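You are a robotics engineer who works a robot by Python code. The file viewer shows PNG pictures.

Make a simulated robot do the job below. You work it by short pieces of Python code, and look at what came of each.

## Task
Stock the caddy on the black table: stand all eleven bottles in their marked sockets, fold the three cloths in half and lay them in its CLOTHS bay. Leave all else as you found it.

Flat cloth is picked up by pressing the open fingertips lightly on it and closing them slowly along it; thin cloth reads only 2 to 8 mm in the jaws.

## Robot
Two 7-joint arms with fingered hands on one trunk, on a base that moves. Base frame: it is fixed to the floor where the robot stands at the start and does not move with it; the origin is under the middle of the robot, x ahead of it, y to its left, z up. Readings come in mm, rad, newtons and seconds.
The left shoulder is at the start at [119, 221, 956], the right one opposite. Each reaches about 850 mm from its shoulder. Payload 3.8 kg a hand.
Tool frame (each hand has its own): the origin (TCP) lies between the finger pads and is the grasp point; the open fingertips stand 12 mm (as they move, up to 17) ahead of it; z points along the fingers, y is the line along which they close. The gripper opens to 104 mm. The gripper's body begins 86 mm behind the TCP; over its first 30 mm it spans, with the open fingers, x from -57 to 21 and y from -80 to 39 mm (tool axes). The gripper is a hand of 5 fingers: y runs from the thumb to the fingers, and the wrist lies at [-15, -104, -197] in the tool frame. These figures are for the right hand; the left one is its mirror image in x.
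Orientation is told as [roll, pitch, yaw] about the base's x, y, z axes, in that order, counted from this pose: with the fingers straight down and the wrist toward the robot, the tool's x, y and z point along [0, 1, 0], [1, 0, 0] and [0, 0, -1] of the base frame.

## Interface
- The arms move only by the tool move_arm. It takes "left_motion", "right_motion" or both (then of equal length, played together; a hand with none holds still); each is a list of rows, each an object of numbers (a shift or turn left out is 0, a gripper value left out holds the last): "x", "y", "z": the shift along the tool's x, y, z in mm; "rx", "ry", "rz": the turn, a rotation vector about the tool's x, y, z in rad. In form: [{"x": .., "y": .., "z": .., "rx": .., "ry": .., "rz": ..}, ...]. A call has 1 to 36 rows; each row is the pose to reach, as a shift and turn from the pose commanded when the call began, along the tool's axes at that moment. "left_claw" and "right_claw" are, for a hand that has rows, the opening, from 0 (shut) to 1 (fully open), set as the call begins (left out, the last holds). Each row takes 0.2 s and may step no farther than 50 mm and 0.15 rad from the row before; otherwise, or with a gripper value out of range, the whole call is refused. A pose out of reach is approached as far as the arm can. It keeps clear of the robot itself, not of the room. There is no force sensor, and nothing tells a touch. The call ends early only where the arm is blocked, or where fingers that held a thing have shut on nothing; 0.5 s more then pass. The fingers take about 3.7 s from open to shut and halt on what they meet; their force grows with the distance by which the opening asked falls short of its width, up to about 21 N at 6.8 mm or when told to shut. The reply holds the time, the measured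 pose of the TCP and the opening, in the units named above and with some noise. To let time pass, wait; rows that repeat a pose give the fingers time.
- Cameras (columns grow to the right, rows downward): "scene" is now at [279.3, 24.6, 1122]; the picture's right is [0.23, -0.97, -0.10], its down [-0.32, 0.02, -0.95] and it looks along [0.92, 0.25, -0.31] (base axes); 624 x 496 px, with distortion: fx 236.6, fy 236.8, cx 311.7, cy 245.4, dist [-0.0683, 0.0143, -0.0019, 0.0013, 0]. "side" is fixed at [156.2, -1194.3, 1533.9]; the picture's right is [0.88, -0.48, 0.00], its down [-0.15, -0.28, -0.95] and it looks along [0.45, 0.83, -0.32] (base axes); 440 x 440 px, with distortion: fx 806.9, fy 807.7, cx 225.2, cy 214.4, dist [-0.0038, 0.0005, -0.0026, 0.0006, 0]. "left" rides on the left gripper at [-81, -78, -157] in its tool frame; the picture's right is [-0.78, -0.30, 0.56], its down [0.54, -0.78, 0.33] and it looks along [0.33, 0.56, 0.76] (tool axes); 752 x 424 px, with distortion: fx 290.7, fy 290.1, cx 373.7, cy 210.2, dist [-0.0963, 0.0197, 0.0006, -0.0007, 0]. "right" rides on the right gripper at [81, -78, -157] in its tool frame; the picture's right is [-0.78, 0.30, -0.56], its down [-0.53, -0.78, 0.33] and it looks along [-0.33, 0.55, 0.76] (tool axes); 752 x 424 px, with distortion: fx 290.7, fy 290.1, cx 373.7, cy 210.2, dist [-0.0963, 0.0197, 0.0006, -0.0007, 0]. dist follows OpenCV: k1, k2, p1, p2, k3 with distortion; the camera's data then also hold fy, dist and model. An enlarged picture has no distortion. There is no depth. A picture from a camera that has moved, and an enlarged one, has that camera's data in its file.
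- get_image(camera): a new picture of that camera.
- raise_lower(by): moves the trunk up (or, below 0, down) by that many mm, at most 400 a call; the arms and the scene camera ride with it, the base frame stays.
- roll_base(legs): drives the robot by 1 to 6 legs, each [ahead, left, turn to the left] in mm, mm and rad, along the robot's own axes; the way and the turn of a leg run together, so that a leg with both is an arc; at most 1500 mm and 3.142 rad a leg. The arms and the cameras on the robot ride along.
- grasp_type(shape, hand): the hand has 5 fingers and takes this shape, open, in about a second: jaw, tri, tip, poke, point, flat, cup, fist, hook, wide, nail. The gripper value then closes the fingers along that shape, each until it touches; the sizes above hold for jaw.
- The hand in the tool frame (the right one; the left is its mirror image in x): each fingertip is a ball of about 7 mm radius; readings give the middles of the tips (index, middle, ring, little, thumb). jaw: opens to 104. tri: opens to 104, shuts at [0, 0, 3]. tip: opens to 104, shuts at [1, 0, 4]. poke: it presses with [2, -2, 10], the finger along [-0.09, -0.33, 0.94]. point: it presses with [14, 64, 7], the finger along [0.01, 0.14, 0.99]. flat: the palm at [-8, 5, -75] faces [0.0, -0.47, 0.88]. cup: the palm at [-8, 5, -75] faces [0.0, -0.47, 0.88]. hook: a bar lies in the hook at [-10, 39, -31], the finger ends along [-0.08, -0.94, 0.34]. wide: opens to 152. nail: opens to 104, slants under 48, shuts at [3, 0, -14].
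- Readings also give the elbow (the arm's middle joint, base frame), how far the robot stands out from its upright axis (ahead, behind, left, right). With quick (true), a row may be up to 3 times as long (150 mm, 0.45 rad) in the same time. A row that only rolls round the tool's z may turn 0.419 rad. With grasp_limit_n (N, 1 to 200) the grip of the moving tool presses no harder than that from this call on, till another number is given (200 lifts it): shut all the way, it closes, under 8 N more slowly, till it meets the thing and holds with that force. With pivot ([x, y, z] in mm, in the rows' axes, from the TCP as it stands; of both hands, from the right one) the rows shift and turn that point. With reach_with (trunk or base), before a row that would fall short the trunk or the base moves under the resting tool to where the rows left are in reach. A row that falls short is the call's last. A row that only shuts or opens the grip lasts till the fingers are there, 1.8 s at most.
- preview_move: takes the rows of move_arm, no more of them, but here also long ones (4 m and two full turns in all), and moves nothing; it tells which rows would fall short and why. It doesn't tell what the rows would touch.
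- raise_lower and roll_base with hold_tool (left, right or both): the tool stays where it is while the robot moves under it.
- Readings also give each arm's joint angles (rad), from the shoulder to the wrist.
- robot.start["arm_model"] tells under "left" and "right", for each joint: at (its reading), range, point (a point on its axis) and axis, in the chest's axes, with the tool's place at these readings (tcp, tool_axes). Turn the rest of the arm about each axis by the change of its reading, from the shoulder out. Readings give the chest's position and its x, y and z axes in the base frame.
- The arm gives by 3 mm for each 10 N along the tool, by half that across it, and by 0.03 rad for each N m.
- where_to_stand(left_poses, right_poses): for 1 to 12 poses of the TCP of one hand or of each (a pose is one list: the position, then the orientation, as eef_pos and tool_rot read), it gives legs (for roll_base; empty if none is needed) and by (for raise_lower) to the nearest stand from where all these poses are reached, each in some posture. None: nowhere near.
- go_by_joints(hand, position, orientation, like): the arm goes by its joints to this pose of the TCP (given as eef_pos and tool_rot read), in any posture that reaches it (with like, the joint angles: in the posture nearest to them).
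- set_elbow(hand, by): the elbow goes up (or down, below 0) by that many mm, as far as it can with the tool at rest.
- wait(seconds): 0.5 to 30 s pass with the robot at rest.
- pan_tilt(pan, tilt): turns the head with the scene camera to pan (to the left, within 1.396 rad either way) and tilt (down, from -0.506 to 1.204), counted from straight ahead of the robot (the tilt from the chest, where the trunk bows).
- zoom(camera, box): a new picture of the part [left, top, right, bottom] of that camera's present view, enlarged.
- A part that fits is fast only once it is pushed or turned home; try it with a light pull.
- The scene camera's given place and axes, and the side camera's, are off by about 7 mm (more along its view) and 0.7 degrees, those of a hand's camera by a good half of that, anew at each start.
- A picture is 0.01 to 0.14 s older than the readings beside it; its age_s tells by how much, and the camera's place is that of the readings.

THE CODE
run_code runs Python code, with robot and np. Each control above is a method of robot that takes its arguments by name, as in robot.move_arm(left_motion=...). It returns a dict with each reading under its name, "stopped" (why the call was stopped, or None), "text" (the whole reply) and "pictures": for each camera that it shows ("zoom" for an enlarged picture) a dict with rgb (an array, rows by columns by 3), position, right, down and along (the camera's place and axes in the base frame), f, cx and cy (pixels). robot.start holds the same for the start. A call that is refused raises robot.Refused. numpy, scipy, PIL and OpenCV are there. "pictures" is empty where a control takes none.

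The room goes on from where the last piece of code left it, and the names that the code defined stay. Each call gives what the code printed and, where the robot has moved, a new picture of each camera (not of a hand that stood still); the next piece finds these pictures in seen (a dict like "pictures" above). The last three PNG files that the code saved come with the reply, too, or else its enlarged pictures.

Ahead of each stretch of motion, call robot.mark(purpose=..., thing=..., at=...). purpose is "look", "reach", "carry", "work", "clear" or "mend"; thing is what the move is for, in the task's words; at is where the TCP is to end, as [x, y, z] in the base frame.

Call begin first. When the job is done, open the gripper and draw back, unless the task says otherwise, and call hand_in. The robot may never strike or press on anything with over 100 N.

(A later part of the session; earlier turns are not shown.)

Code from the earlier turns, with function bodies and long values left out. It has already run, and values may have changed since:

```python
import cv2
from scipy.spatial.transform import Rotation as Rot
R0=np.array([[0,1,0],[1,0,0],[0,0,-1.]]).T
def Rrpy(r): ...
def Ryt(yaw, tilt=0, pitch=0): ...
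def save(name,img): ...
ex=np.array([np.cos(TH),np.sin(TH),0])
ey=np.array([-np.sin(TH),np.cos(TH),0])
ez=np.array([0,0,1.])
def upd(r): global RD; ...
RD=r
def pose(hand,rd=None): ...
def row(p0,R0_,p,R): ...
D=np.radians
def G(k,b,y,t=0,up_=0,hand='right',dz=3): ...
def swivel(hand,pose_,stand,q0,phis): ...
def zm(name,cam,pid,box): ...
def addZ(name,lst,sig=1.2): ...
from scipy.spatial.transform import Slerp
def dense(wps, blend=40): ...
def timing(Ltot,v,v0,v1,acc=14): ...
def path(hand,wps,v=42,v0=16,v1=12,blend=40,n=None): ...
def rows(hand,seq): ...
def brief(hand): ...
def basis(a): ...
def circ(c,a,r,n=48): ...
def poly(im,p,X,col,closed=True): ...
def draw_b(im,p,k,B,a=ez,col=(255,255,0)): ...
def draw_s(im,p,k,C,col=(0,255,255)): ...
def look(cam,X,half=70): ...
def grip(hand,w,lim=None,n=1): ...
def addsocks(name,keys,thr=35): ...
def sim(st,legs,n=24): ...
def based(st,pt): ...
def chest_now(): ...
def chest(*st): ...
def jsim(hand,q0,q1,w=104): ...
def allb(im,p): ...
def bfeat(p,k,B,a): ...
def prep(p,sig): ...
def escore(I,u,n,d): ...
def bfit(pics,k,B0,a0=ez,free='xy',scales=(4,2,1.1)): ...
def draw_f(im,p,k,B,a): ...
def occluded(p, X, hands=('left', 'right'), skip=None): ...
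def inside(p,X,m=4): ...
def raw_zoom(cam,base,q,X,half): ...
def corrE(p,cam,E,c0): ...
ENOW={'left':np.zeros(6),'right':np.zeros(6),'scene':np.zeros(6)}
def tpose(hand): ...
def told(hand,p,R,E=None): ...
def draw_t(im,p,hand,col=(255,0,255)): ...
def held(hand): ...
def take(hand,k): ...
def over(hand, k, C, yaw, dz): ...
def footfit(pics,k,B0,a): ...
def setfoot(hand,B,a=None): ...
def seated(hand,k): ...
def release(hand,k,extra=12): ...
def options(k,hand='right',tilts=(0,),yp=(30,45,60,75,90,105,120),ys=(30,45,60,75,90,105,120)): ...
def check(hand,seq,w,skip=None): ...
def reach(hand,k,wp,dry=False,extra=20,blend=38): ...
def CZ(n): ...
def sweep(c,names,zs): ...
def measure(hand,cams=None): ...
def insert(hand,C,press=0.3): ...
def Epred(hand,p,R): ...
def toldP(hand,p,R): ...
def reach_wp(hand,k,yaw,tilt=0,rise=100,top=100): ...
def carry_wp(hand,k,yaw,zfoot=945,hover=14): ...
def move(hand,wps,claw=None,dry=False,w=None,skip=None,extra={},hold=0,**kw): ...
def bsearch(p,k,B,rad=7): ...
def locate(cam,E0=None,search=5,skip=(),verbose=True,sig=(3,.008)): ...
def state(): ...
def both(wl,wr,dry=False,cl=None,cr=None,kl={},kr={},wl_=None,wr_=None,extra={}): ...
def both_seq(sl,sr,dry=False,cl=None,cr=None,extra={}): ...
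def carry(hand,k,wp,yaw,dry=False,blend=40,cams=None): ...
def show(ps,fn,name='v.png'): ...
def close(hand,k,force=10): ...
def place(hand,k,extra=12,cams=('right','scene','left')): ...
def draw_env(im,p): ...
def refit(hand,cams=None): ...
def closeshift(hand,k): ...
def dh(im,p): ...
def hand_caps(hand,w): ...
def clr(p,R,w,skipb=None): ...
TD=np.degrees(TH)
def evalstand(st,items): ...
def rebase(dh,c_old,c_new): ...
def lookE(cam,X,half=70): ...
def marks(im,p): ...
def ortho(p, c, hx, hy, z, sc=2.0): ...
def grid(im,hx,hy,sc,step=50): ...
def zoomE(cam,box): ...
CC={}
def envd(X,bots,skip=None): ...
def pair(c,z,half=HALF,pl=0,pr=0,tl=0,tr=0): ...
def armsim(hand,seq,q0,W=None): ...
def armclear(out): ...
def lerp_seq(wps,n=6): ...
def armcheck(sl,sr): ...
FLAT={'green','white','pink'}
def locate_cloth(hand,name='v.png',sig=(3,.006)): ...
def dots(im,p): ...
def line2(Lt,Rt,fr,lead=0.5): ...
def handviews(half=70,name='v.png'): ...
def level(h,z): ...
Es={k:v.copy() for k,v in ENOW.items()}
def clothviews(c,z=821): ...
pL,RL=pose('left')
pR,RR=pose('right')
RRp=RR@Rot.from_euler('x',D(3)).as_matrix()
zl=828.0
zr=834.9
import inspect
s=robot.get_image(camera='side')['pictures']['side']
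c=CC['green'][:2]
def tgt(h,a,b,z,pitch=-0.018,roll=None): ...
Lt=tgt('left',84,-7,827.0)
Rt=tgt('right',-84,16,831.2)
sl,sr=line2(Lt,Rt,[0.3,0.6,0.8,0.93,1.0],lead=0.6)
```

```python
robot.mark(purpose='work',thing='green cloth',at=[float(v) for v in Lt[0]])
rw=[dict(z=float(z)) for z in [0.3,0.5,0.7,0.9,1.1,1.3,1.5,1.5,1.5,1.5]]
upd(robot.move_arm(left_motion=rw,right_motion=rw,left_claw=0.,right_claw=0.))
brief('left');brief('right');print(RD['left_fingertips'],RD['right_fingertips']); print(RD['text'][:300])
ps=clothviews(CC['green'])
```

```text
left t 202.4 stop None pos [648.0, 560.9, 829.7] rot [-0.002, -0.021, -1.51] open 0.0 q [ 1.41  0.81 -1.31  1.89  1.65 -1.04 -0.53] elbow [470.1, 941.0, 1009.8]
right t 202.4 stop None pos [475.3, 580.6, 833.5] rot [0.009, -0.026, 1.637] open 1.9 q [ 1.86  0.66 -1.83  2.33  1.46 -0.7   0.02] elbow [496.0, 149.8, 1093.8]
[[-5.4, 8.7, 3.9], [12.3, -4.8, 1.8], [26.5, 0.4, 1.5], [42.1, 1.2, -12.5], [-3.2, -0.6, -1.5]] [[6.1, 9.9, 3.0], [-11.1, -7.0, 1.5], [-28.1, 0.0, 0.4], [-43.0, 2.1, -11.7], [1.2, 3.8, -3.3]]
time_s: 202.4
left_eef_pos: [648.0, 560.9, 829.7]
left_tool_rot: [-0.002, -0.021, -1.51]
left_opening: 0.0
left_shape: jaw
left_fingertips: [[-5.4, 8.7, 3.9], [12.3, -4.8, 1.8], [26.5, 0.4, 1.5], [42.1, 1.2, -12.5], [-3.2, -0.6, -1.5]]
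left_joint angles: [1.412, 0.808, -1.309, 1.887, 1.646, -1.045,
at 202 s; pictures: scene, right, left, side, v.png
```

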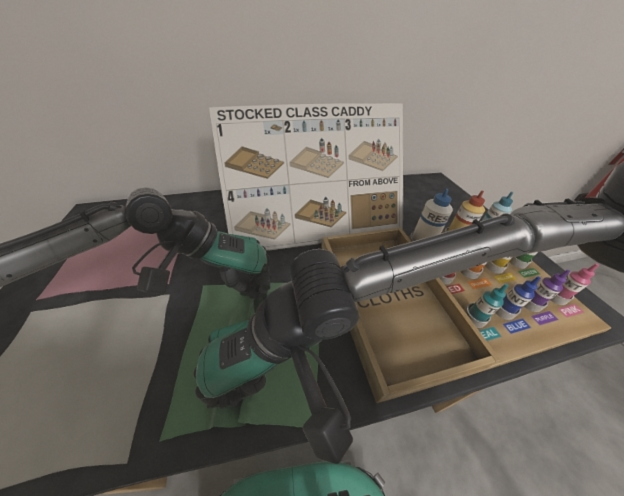

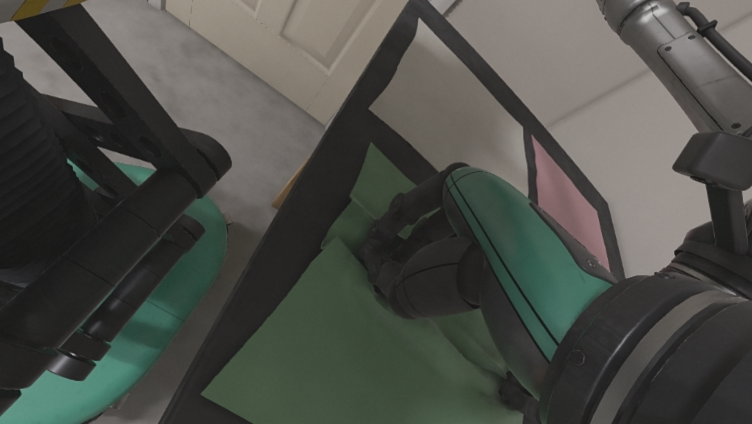

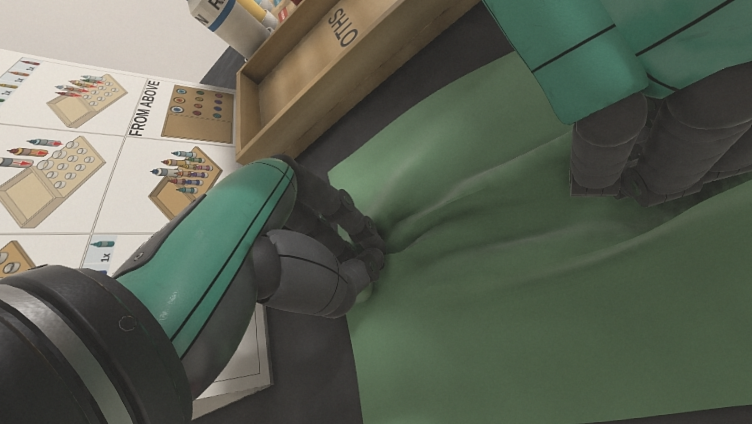

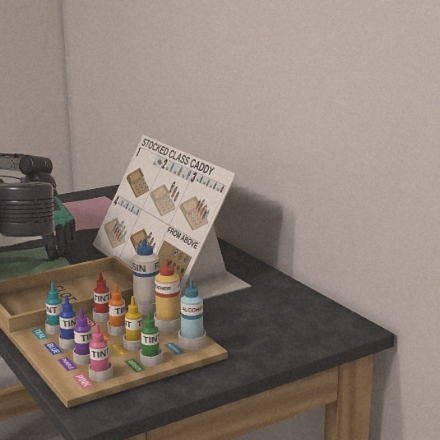

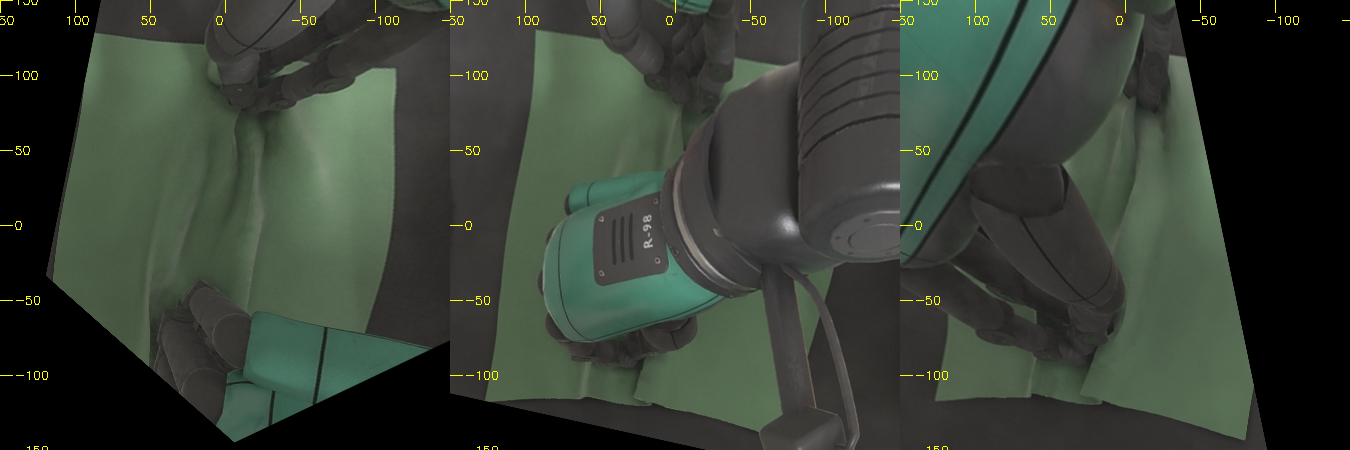

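```python
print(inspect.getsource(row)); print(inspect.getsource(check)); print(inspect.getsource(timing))
Lu,Ru=pair(c-ey[:2]*5,975,half=85)
Lu=told('left',*Lu,Es['left']); Ru=told('right',*Ru,Es['right'])
sl,sr=[],[]
fr=[0.03,0.09,0.18,0.31,0.46,0.62,0.77,0.89,0.97,1.0]
for h,(p,R),sq in(('left',Lu,sl),('right',Ru,sr)):
    p0,R0_=pose(h)
    for t in fr:
        u=np.clip((t-0.05)/0.7,0,1); sq.append((p0+(p-p0)*np.array([u,u,t]),Slerp([0,1],Rot.from_matrix([R0_,R]))(u).as_matrix()))
both_seq(sl,sr,dry=True); armcheck(sl,sr)
```

```text
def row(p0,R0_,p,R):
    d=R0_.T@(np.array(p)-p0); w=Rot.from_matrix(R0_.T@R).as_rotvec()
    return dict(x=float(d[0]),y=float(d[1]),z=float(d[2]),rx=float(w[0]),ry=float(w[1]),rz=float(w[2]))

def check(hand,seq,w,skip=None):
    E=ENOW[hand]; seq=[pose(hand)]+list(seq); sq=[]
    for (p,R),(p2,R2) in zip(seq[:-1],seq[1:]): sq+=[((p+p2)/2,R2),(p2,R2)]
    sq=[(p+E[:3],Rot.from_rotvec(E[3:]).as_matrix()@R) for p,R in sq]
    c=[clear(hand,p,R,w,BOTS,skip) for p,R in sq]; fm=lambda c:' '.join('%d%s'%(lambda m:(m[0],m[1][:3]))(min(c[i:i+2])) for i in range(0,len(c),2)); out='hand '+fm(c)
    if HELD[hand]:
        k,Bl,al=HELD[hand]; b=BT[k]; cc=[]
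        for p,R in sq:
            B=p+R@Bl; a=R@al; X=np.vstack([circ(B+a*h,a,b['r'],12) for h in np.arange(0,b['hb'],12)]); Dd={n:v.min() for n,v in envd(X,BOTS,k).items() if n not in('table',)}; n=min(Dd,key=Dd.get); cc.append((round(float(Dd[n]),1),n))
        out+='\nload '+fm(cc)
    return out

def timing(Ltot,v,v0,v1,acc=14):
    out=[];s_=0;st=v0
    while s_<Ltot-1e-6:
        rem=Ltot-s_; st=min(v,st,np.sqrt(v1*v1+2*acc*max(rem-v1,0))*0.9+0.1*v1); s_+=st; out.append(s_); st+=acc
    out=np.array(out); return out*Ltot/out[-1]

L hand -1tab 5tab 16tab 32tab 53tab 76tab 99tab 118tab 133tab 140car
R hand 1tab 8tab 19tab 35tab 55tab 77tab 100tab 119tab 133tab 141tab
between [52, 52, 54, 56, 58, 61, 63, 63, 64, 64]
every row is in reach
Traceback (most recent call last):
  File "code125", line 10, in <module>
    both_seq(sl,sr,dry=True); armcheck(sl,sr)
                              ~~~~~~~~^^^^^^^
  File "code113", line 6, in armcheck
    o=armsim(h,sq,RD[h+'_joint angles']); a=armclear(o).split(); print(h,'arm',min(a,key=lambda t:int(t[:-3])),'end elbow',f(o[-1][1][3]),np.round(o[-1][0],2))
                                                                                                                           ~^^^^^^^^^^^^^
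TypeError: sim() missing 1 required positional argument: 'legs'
at 202 s; pictures: scene, side
```

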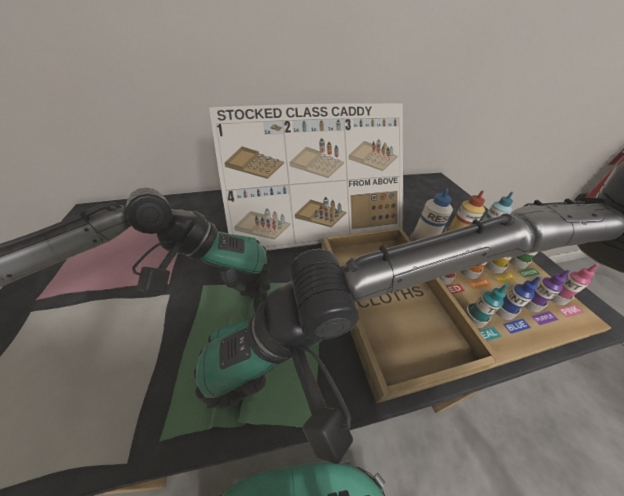

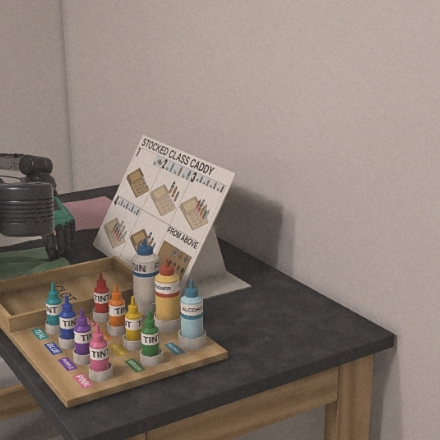

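```python
f=lambda x:np.round(np.array(x,float),1)
armcheck(sl,sr)
FLAT.discard('green') if isinstance(FLAT,set) else FLAT.remove('green')
robot.mark(purpose='work',thing='green cloth',at=[float(v) for v in Lu[0]])
both_seq(sl,sr)
print(RD['left_fingertips'],RD['right_fingertips'])
```

```text
left arm 110tab end elbow [ 488.8  931.4 1067.8] [ 1.66  0.76 -1.17  1.86  1.83 -1.3  -0.41]
right arm 85tea end elbow [ 468.2  126.3 1150.5] [ 2.07  0.77 -1.51  2.33  1.96 -0.96 -0.1 ]
left t 205.0 stop stopped in row 10 (right hand): the held thing left the tool; the commanded pose is now the measured one pos [649.8, 564.1, 972.8] rot [-0.009, 0.002, -1.501] open 0.0 q [ 1.65  0.76 -1.16  1.86  1.82 -1.31 -0.4 ] elbow [490.2, 930.9, 1064.9]
miss [ 0.6  0.4 -4.3]
right t 205.0 stop stopped in row 10 (right hand): the held thing left the tool; the commanded pose is now the measured one pos [475.8, 558.3, 974.1] rot [0.007, -0.007, 1.639] open 0.0 q [ 2.07  0.76 -1.52  2.34  1.95 -0.96 -0.09] elbow [470.0, 126.2, 1150.0]
miss [-0.1 -0.6 -3.7]
time_s: 205.0
left_eef_pos: [649.8, 564.1, 972.8]
left_tool_rot: [-0.009, 0.002, -1.501]
left_opening: 0.0
left_shape: jaw
left_fingertips: [[-6.0, 4.6, 5.2], [11.3, 2.8, 4.1], [27.4, 4.2, 1.1], [42.1, 5.2, -11.3], [0.5, -8.3, 2.0]]
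left_joint angles: [1.653, 0.763, -1.164, 1.861, 1.822, -1.306, -0.398]
left_elbow: [490.2, 930.9, 1064.9]
right_eef_pos: [475.8, 558.3, 974.1]
right_tool_rot: [0.007, -0.007, 1.639]
right_opening: 0.0
right_shape: jaw
right_fingertips: [[6.0, 4.5, 3.6], [-11.0, 3.2, 3.5], [-27.7, 3.8, -0.3], [-43.4, 4.7, -11.9], [0.0, -6.3, 3.2]]
right_joint angles: [2.068, 0.764,
[[-6.0, 4.6, 5.2], [11.3, 2.8, 4.1], [27.4, 4.2, 1.1], [42.1, 5.2, -11.3], [0.5, -8.3, 2.0]] [[6.0, 4.5, 3.6], [-11.0, 3.2, 3.5], [-27.7, 3.8, -0.3], [-43.4, 4.7, -11.9], [0.0, -6.3, 3.2]]
at 205 s; pictures: scene, right, left, side
```

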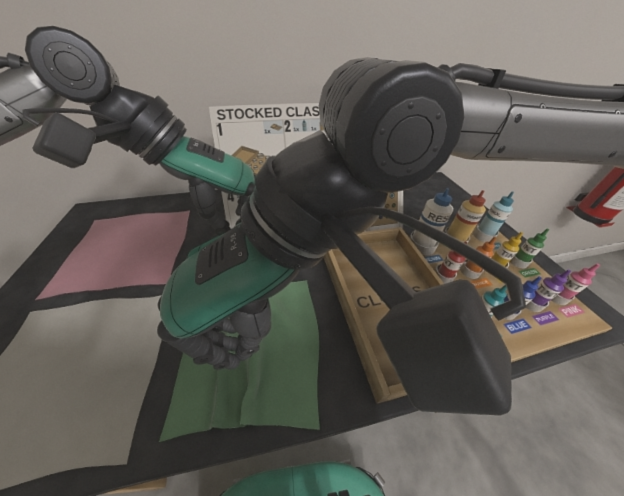

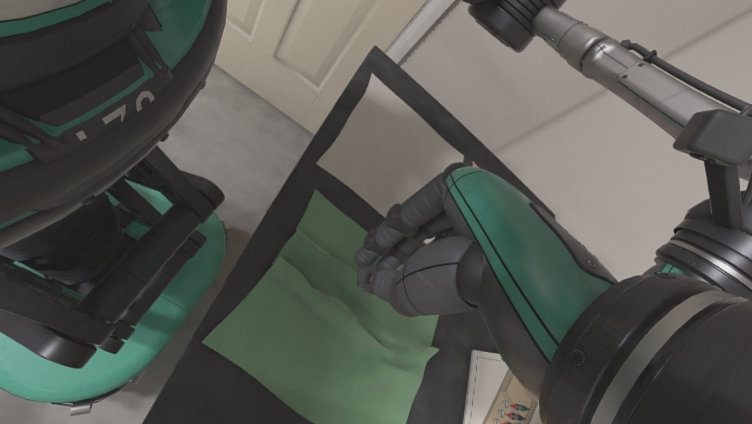

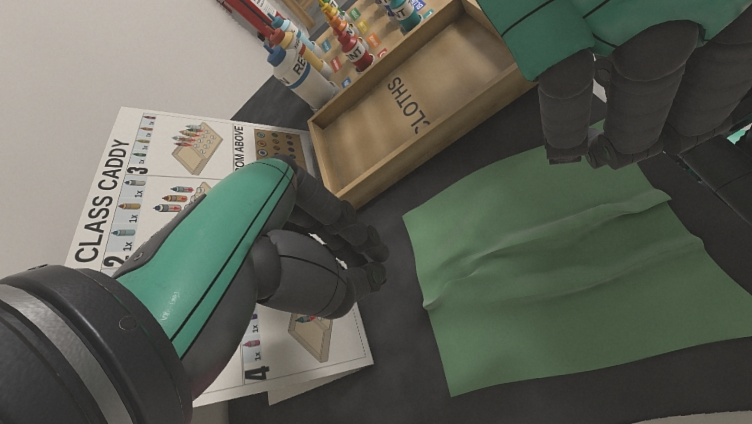

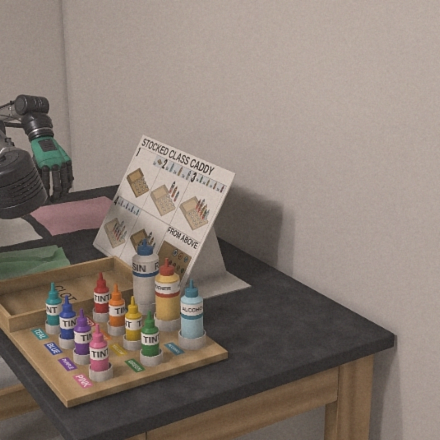

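```python
ENOW.update({k:v.copy() for k,v in Es.items()})
pl_=lookE('left',CC['green'],175); pr_=lookE('right',CC['green'],175); pc=lookE('scene',CC['green'],175)
def enh(im,g=2.2):
    x=im.astype(float); m=np.median(x.reshape(-1,3),0); return np.clip((x-m)*g+m*1.3,0,255).astype(np.uint8)
save('a.png',np.hstack([enh(pl_['rgb']),enh(pr_['rgb'])]))
save('v.png',np.hstack([grid(enh(ortho(p,CC['green'],150,150,821,1.6)),150,150,1.6) for p in (pl_,pc,pr_)]))
```

```text
at 205 s; pictures: a.png, v.png
```

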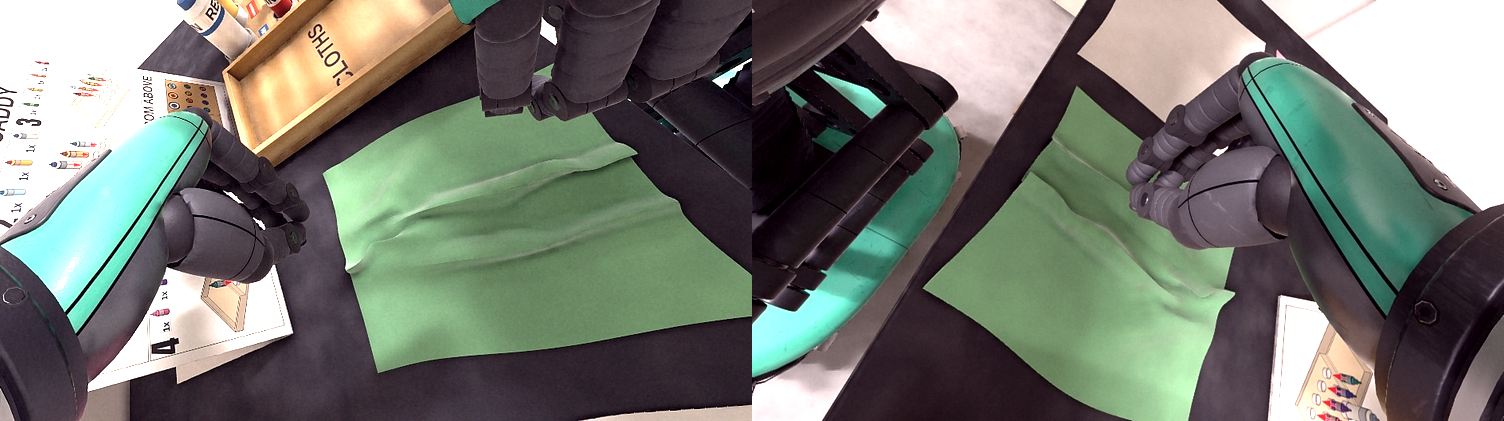

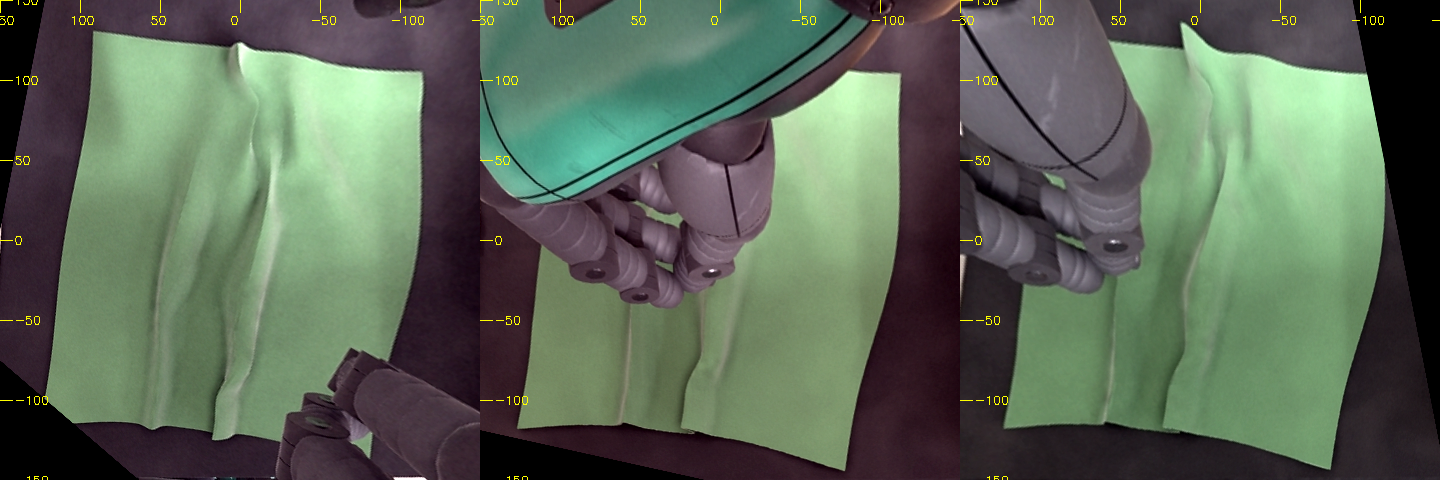

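```python
def tgt2(h,c,a,b,z,pitch,E):
    X=np.array([c[0],c[1],0.])+ex*a+ey*b; p=X-E[:3]; p[2]=z
    R=Rot.from_rotvec(-E[3:]).as_matrix()@Ryt(D(TD+(-90 if h=='left' else 90)),0,0)
    r=Rot.from_matrix(R@R0.T).as_euler('xyz'); r[1]=pitch
    return p,Rrpy(r),r
*Lt,rl=tgt2('left',c,84,-12,828.6,-0.014,Es['left']); *Rt,rr=tgt2('right',c,-84,22.5,832.8,-0.014,Es['right']); print(Lt[0],rl,Rt[0],rr)
sl,sr=line2(Lt,Rt,[0.08,0.23,0.42,0.61,0.77,0.88,0.95,0.985,1.0],lead=0.75)
robot.mark(purpose='mend',thing='green cloth',at=[float(v) for v in Lt[0]])
both_seq(sl,sr,cl=40/104,cr=40/104,extra=dict(grasp_limit_n=12)); ENOW.update({k:v.copy() for k,v in Es.items()})
print(RD['left_fingertips'],RD['right_fingertips'])
handviews(60)
```

```text
[648.693 556.64  828.6  ] [-0.004 -0.014 -1.508] [475.186 586.362 832.8  ] [ 0.009 -0.014  1.638]
left t 207.3 stop None pos [648.8, 556.6, 830.1] rot [-0.004, -0.016, -1.511] open 40.3 q [ 1.4   0.79 -1.29  1.88  1.63 -1.07 -0.52] elbow [473.2, 937.1, 1006.0]
miss [ 0.1 -0.   1.5]
right t 207.3 stop None pos [475.5, 587.0, 834.7] rot [0.01, -0.012, 1.635] open 38.8 q [ 1.88  0.62 -1.83  2.31  1.46 -0.71  0.05] elbow [502.1, 158.9, 1098.0]
miss [0.3 0.6 1.9]
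[[-5.7, 26.5, 4.3], [10.7, 26.6, 2.9], [26.8, 27.1, -1.0], [42.0, 29.0, -11.7], [0.0, -28.7, 2.0]] [[6.1, 27.1, 4.8], [-11.3, 27.2, 3.8], [-27.6, 27.3, 0.7], [-42.5, 29.2, -12.3], [0.3, -27.9, 3.2]]
at 207 s; pictures: scene, right, left, side, v.png
```

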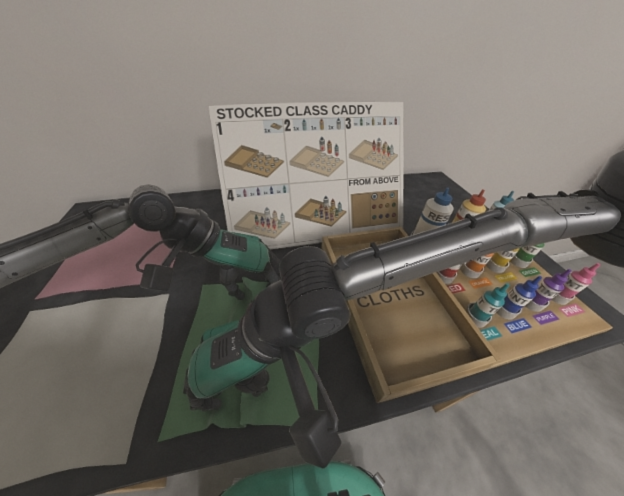

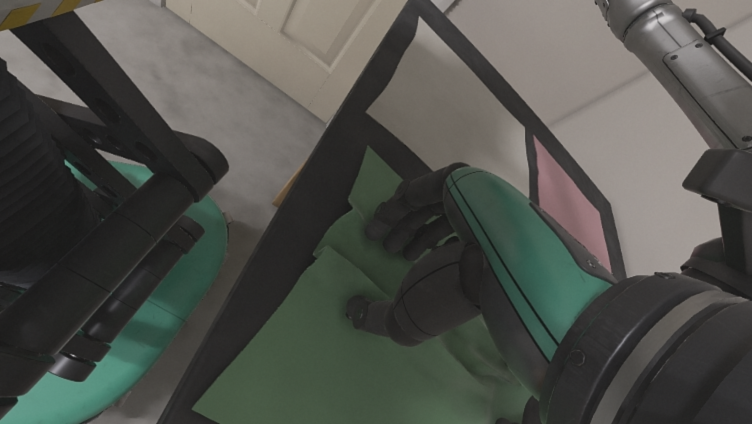

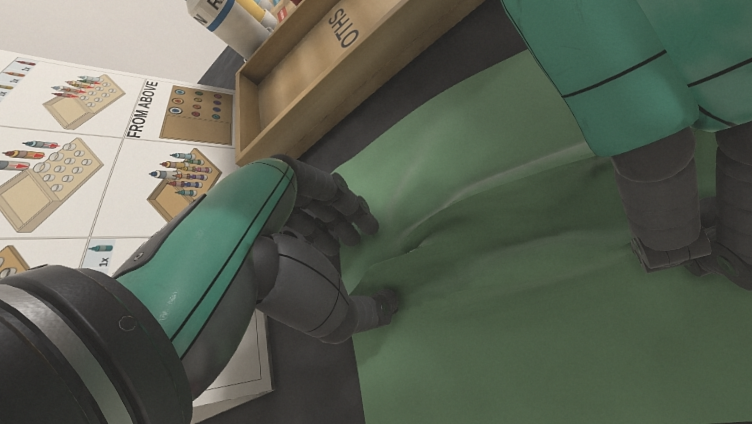

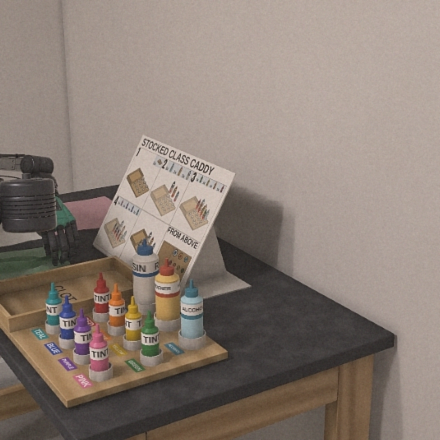

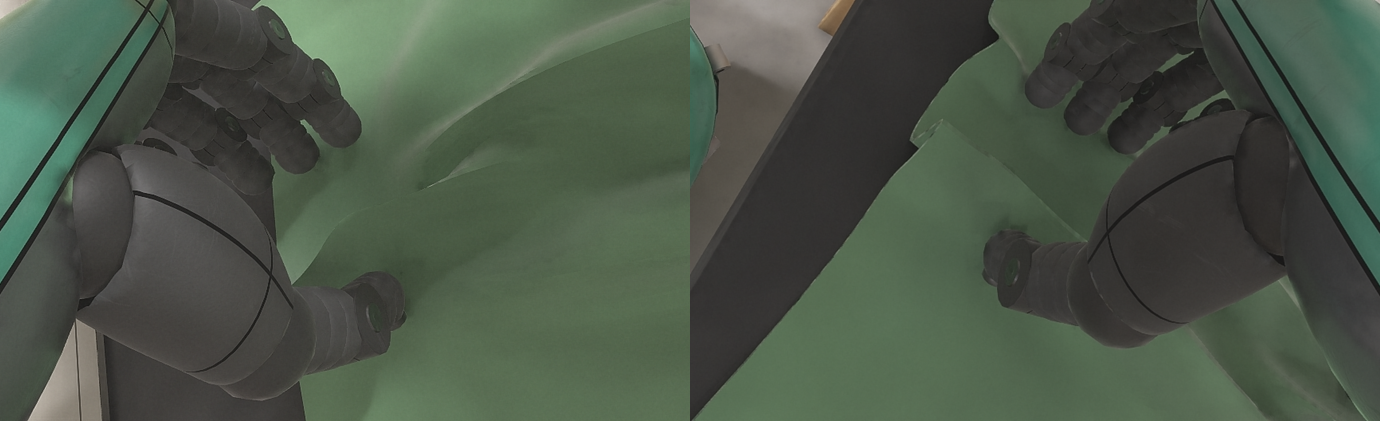

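```python
robot.mark(purpose='work',thing='green cloth',at=[float(v) for v in Lt[0]])
rw=[dict(z=0.)]*5
upd(robot.move_arm(left_motion=rw,right_motion=rw,left_claw=14/104,right_claw=14/104))
brief('left');brief('right');print(RD['left_fingertips'],RD['right_fingertips'])
handviews(45)
```

```text
left t 209.5 stop None pos [648.8, 556.7, 829.2] rot [-0.004, -0.018, -1.511] open 10.5 q [ 1.4   0.79 -1.29  1.88  1.63 -1.06 -0.52] elbow [472.9, 937.0, 1005.0]
right t 209.5 stop None pos [475.2, 586.9, 834.3] rot [0.01, -0.014, 1.637] open 10.5 q [ 1.88  0.63 -1.83  2.31  1.46 -0.71  0.05] elbow [502.1, 158.9, 1098.0]
[[-5.1, 9.1, 2.8], [10.1, 12.6, 2.8], [27.3, 7.3, 0.3], [43.3, 9.4, -12.5], [-0.5, -9.9, 1.0]] [[5.7, 11.2, 3.3], [-10.0, 11.1, 3.2], [-27.7, 7.0, 0.3], [-43.1, 9.3, -11.0], [0.4, -10.0, 0.5]]
at 210 s; pictures: scene, right, left, side, v.png
```

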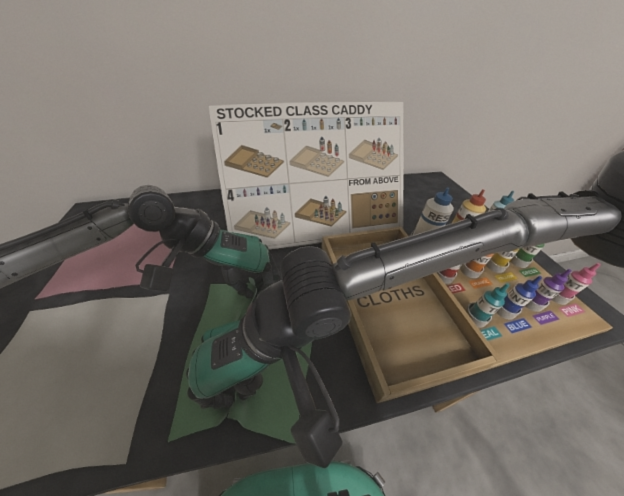

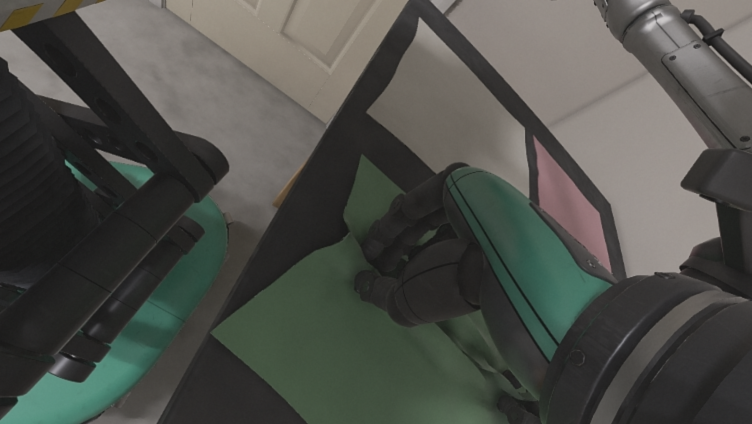

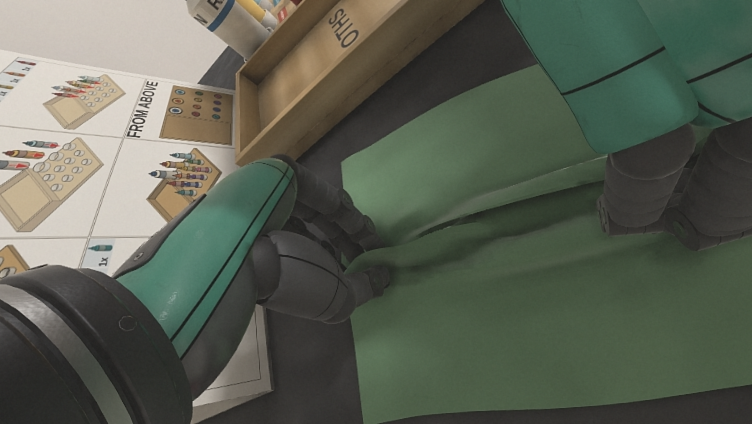

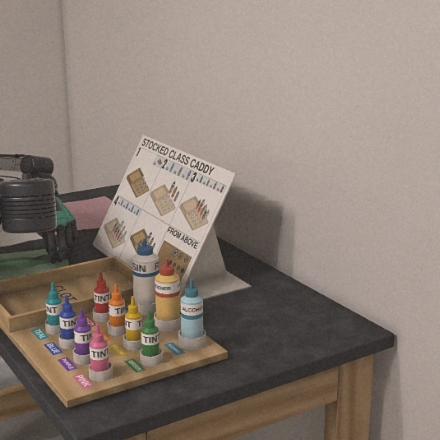

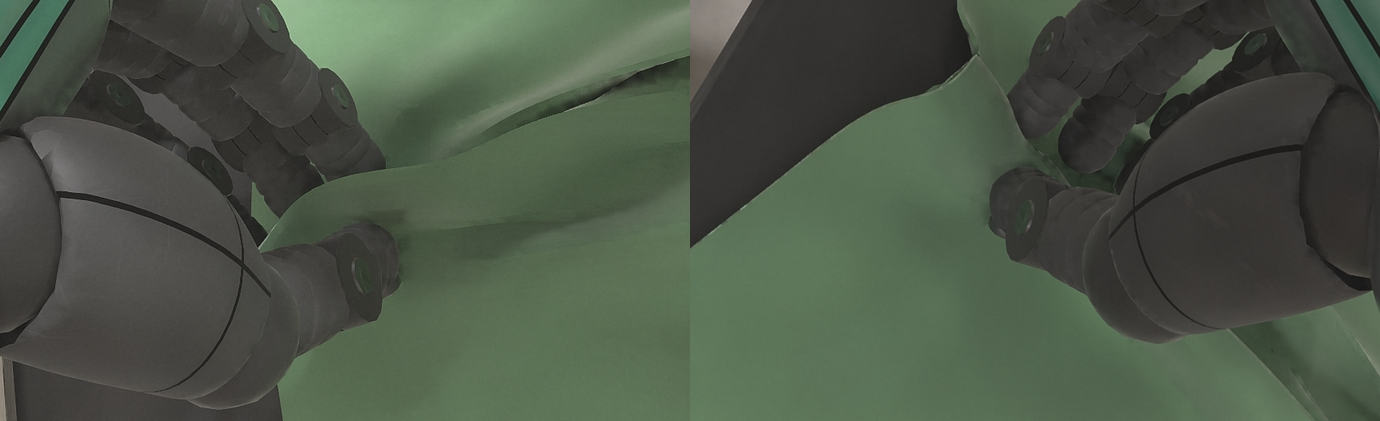

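```python
X=tpose('right')[0]; X[2]=825
a=lookE('scene',X-ex*25,45); b=lookE('right',X-ex*10,35); d=lookE('left',X+ex*50,70)
print([q_['rgb'].shape for q_ in (a,b,d)])
save('a.png',np.hstack([cv2.resize(enh(a['rgb'],2.0),(624,496)),cv2.resize(enh(b['rgb'],2.0),(880,496))]))
save('b.png',enh(d['rgb'],2.0))
ps=clothviews(CC['green'])
```

```text
[(497, 624, 3), (421, 752, 3), (421, 752, 3)]
at 210 s; pictures: a.png, b.png, v.png
```

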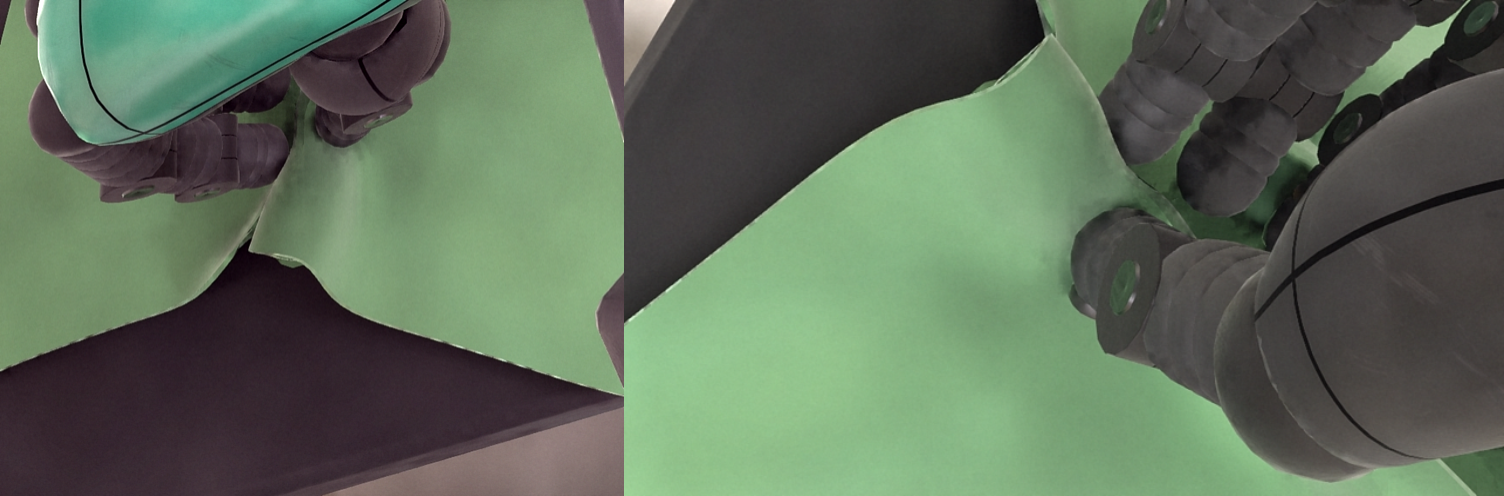

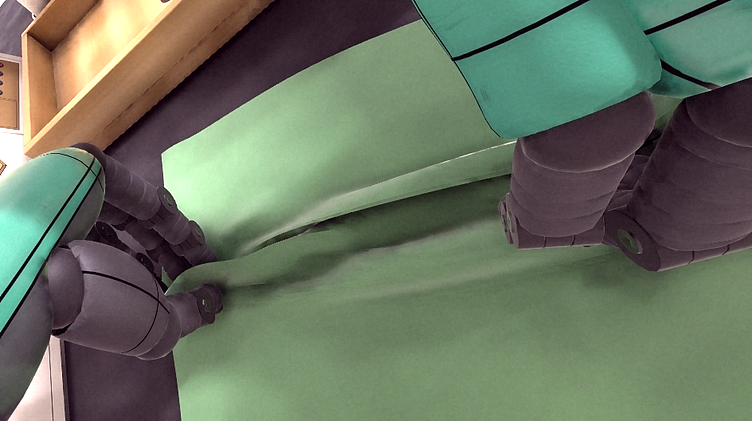

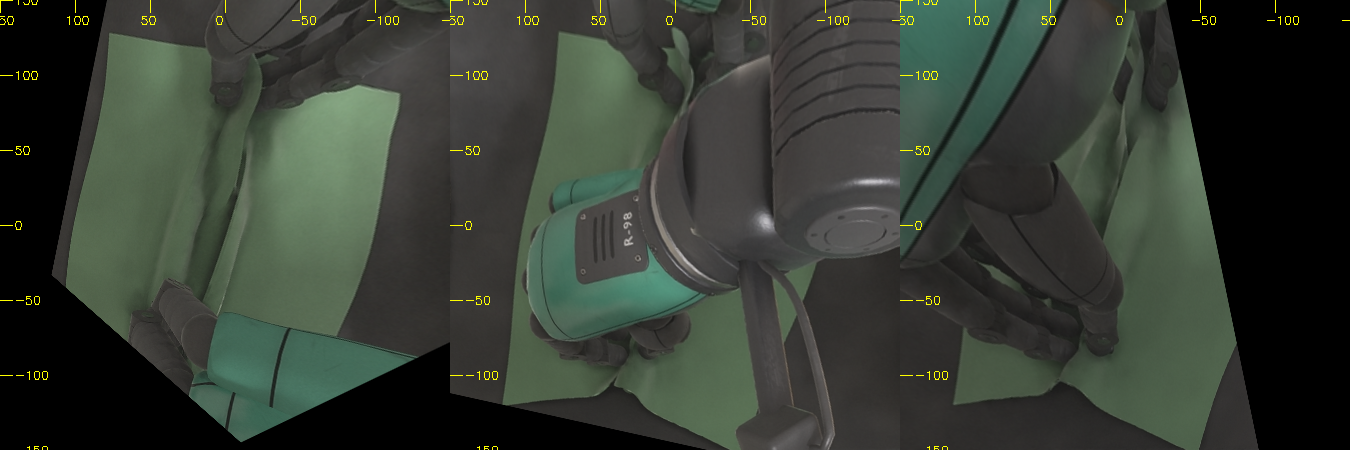

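```python
upd(robot.move_arm(left_motion=[dict(z=0.)]*3,right_motion=[dict(z=-0.3)]*3,left_claw=0.,right_claw=0.))
brief('left');brief('right');print(RD['left_fingertips'],RD['right_fingertips'])
handviews(40)
```

```text
left t 211.2 stop None pos [649.2, 556.9, 829.4] rot [-0.005, -0.019, -1.511] open 5.9 q [ 1.4   0.79 -1.29  1.88  1.63 -1.06 -0.52] elbow [472.9, 937.0, 1005.0]
right t 211.2 stop None pos [475.9, 587.3, 834.3] rot [0.01, -0.015, 1.637] open 4.7 q [ 1.87  0.63 -1.83  2.31  1.46 -0.71  0.04] elbow [502.0, 159.0, 1097.1]
[[-5.7, 8.9, 4.0], [11.5, 8.7, 2.9], [26.7, 5.3, 0.3], [42.5, 6.9, -12.0], [-1.5, -5.0, 1.1]] [[6.1, 9.4, 3.8], [-10.8, 5.6, 2.4], [-27.8, 3.7, 0.4], [-42.7, 6.4, -12.4], [0.2, -4.1, 1.4]]
at 211 s; pictures: scene, right, left, side, v.png
```

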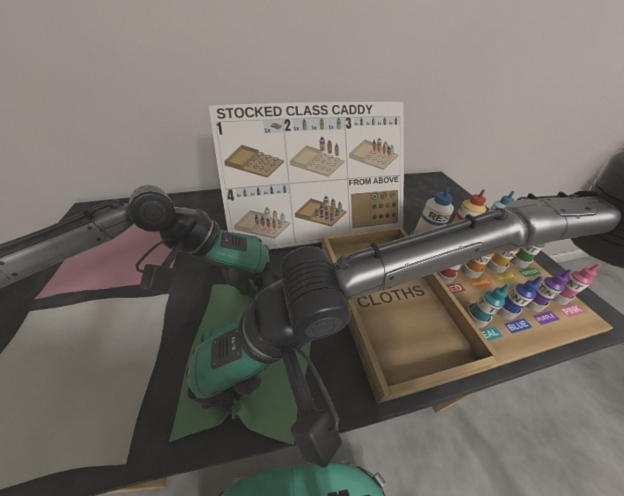

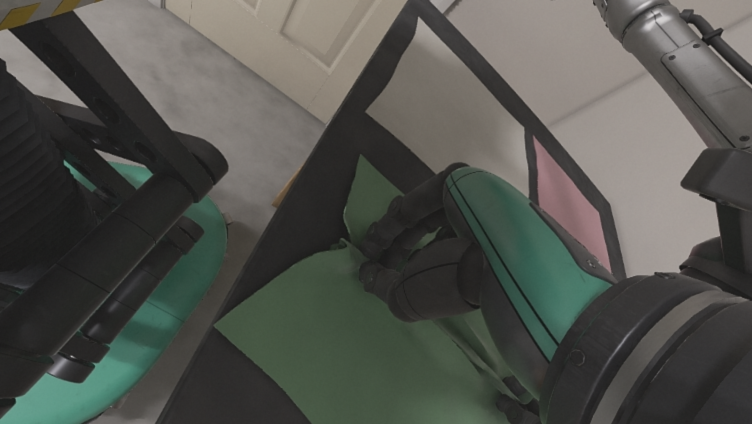

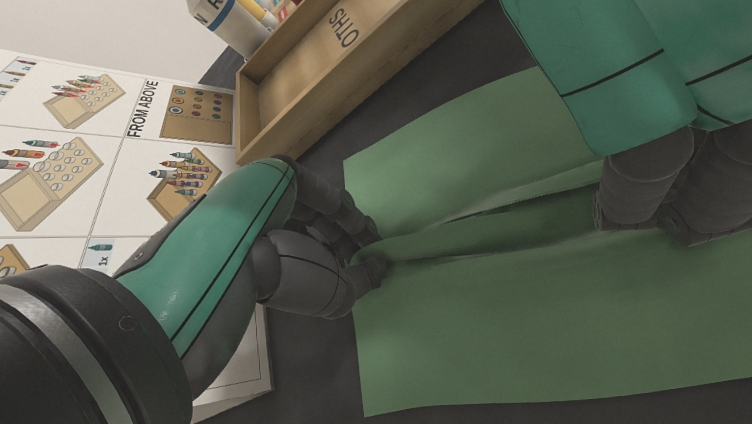

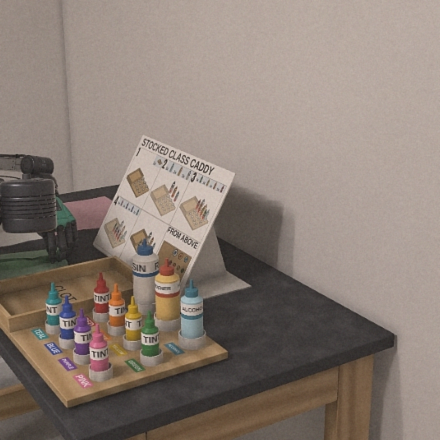

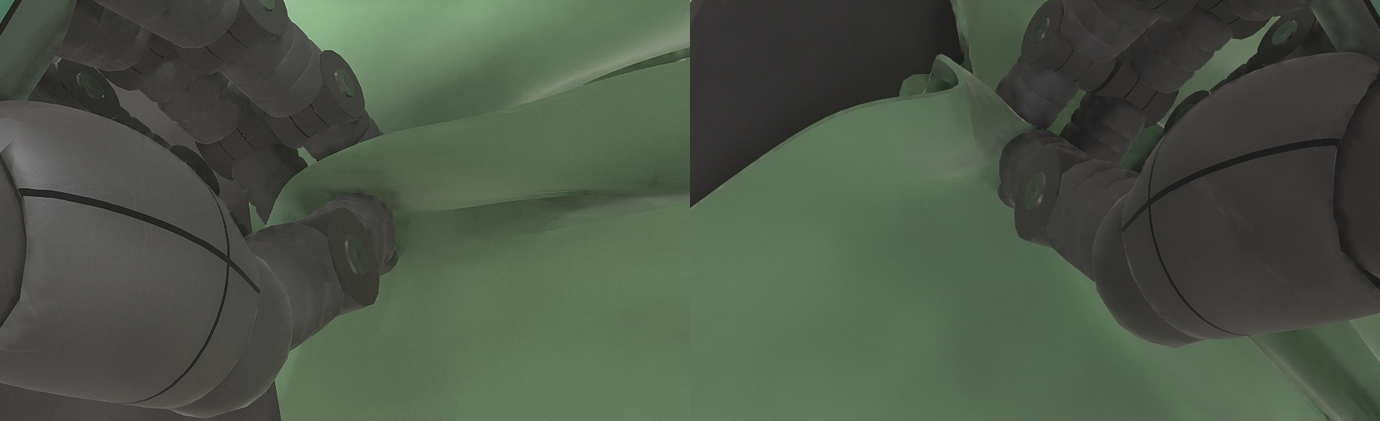

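```python
robot.mark(purpose='work',thing='green cloth',at=[649.,557.,855.])
rw=[dict(z=-z) for z in (3.,8.,15.,22.,26.)]
upd(robot.move_arm(left_motion=rw,right_motion=rw))
brief('left');brief('right');print(RD['left_fingertips'],RD['right_fingertips'])
handviews(50)
```

```text
left t 212.7 stop None pos [649.2, 557.6, 854.0] rot [-0.005, -0.018, -1.511] open 3.4 q [ 1.46  0.8  -1.28  1.89  1.67 -1.09 -0.5 ] elbow [476.1, 937.9, 1017.9]
right t 212.7 stop None pos [475.3, 585.7, 859.3] rot [0.01, -0.011, 1.639] open 4.7 q [ 1.91  0.64 -1.77  2.33  1.55 -0.75  0.03] elbow [498.9, 156.1, 1109.1]
[[-5.1, 9.0, 4.0], [10.0, 7.3, 3.1], [26.9, 4.0, 0.0], [43.7, 5.1, -12.0], [-1.5, -5.0, 1.1]] [[6.1, 9.4, 3.8], [-10.8, 5.6, 2.4], [-27.8, 3.7, 0.4], [-42.7, 6.4, -12.4], [0.2, -4.1, 1.4]]
at 213 s; pictures: scene, right, left, side, v.png
```

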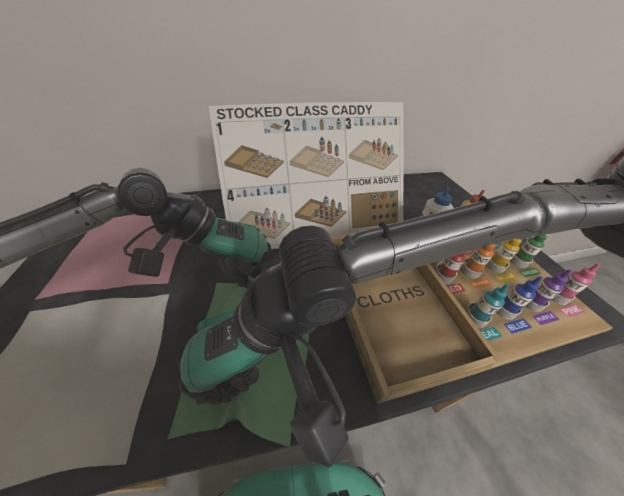

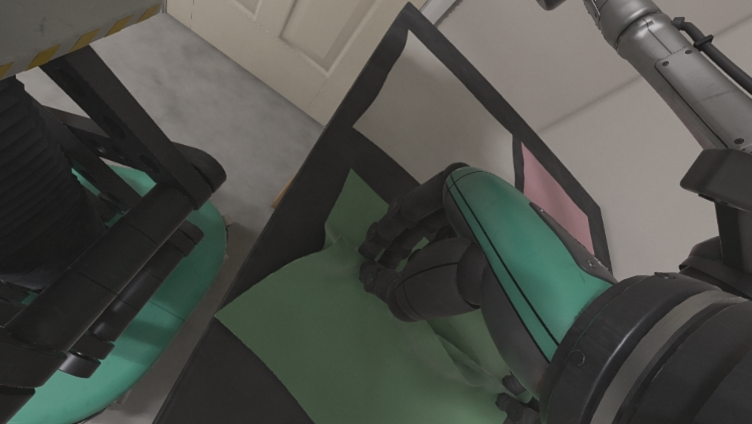

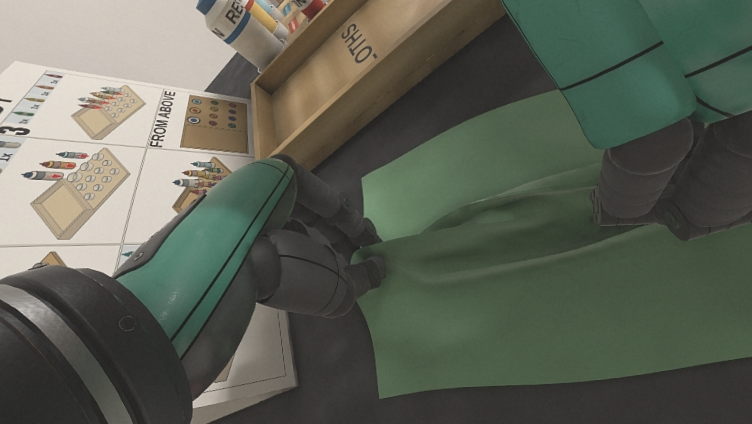

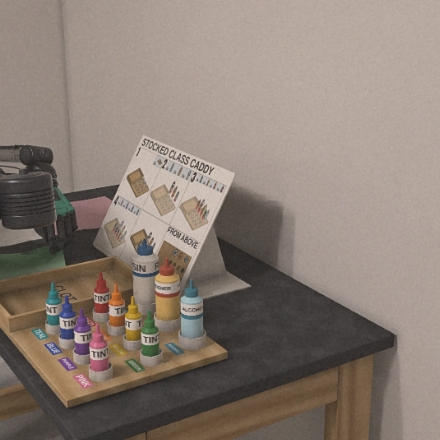

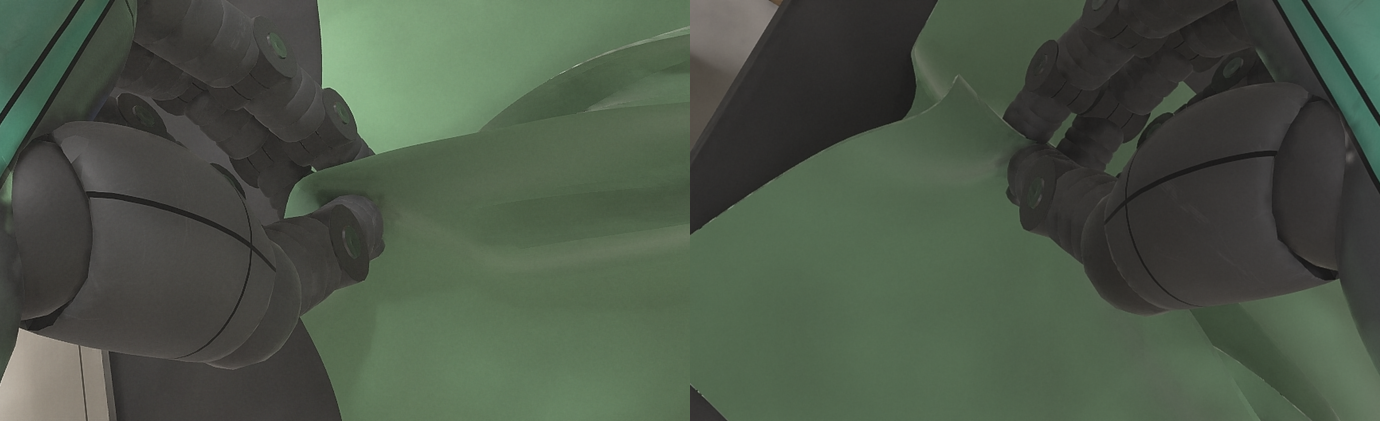

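```python
Lu,Ru=pair(c-ey[:2]*10,972,half=84.5)
Lu=told('left',*Lu,Es['left']); Ru=told('right',*Ru,Es['right'])
sl,sr=line2(Lu,Ru,[0.08,0.22,0.39,0.57,0.74,0.88,0.97,1.0],lead=0.8)
robot.mark(purpose='work',thing='green cloth',at=[float(v) for v in Lu[0]])
both_seq(sl,sr); ENOW.update({k:v.copy() for k,v in Es.items()})
print(RD['left_fingertips'],RD['right_fingertips'])
X=(tpose('left')[0]+tpose('right')[0])/2-ez*70
a=lookE('scene',X-ex*60,130); b=lookE('right',X,150); d=lookE('left',X,150); e=lookE('side',X,170)
save('a.png',np.hstack([cv2.resize(enh(a['rgb'],1.6),(624,496)),cv2.resize(enh(e['rgb'],1.6),(496,496))]))
save('b.png',np.hstack([enh(d['rgb'],1.6),enh(b['rgb'],1.6)]))
```

```text
left t 214.8 stop None pos [649.1, 557.8, 974.5] rot [0.0, 0.0, -1.505] open 3.1 q [ 1.64  0.74 -1.14  1.86  1.8  -1.31 -0.38] elbow [492.9, 927.2, 1062.8]
miss [ 0.  -0.9  0.4]
right t 214.8 stop None pos [476.8, 553.8, 974.9] rot [0.007, -0.017, 1.637] open 4.7 q [ 2.05  0.79 -1.51  2.34  1.95 -0.96 -0.1 ] elbow [466.2, 121.2, 1145.9]
miss [ 0.1 -0.1  0.1]
[[-5.1, 9.0, 4.0], [10.0, 7.3, 3.1], [26.9, 4.0, 0.0], [43.7, 5.1, -12.0], [-1.5, -5.0, 1.1]] [[6.1, 9.4, 3.8], [-10.8, 5.6, 2.4], [-27.8, 3.7, 0.4], [-42.7, 6.4, -12.4], [0.2, -4.1, 1.4]]
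at 216 s; pictures: scene, right, left, side, a.png, b.png
```

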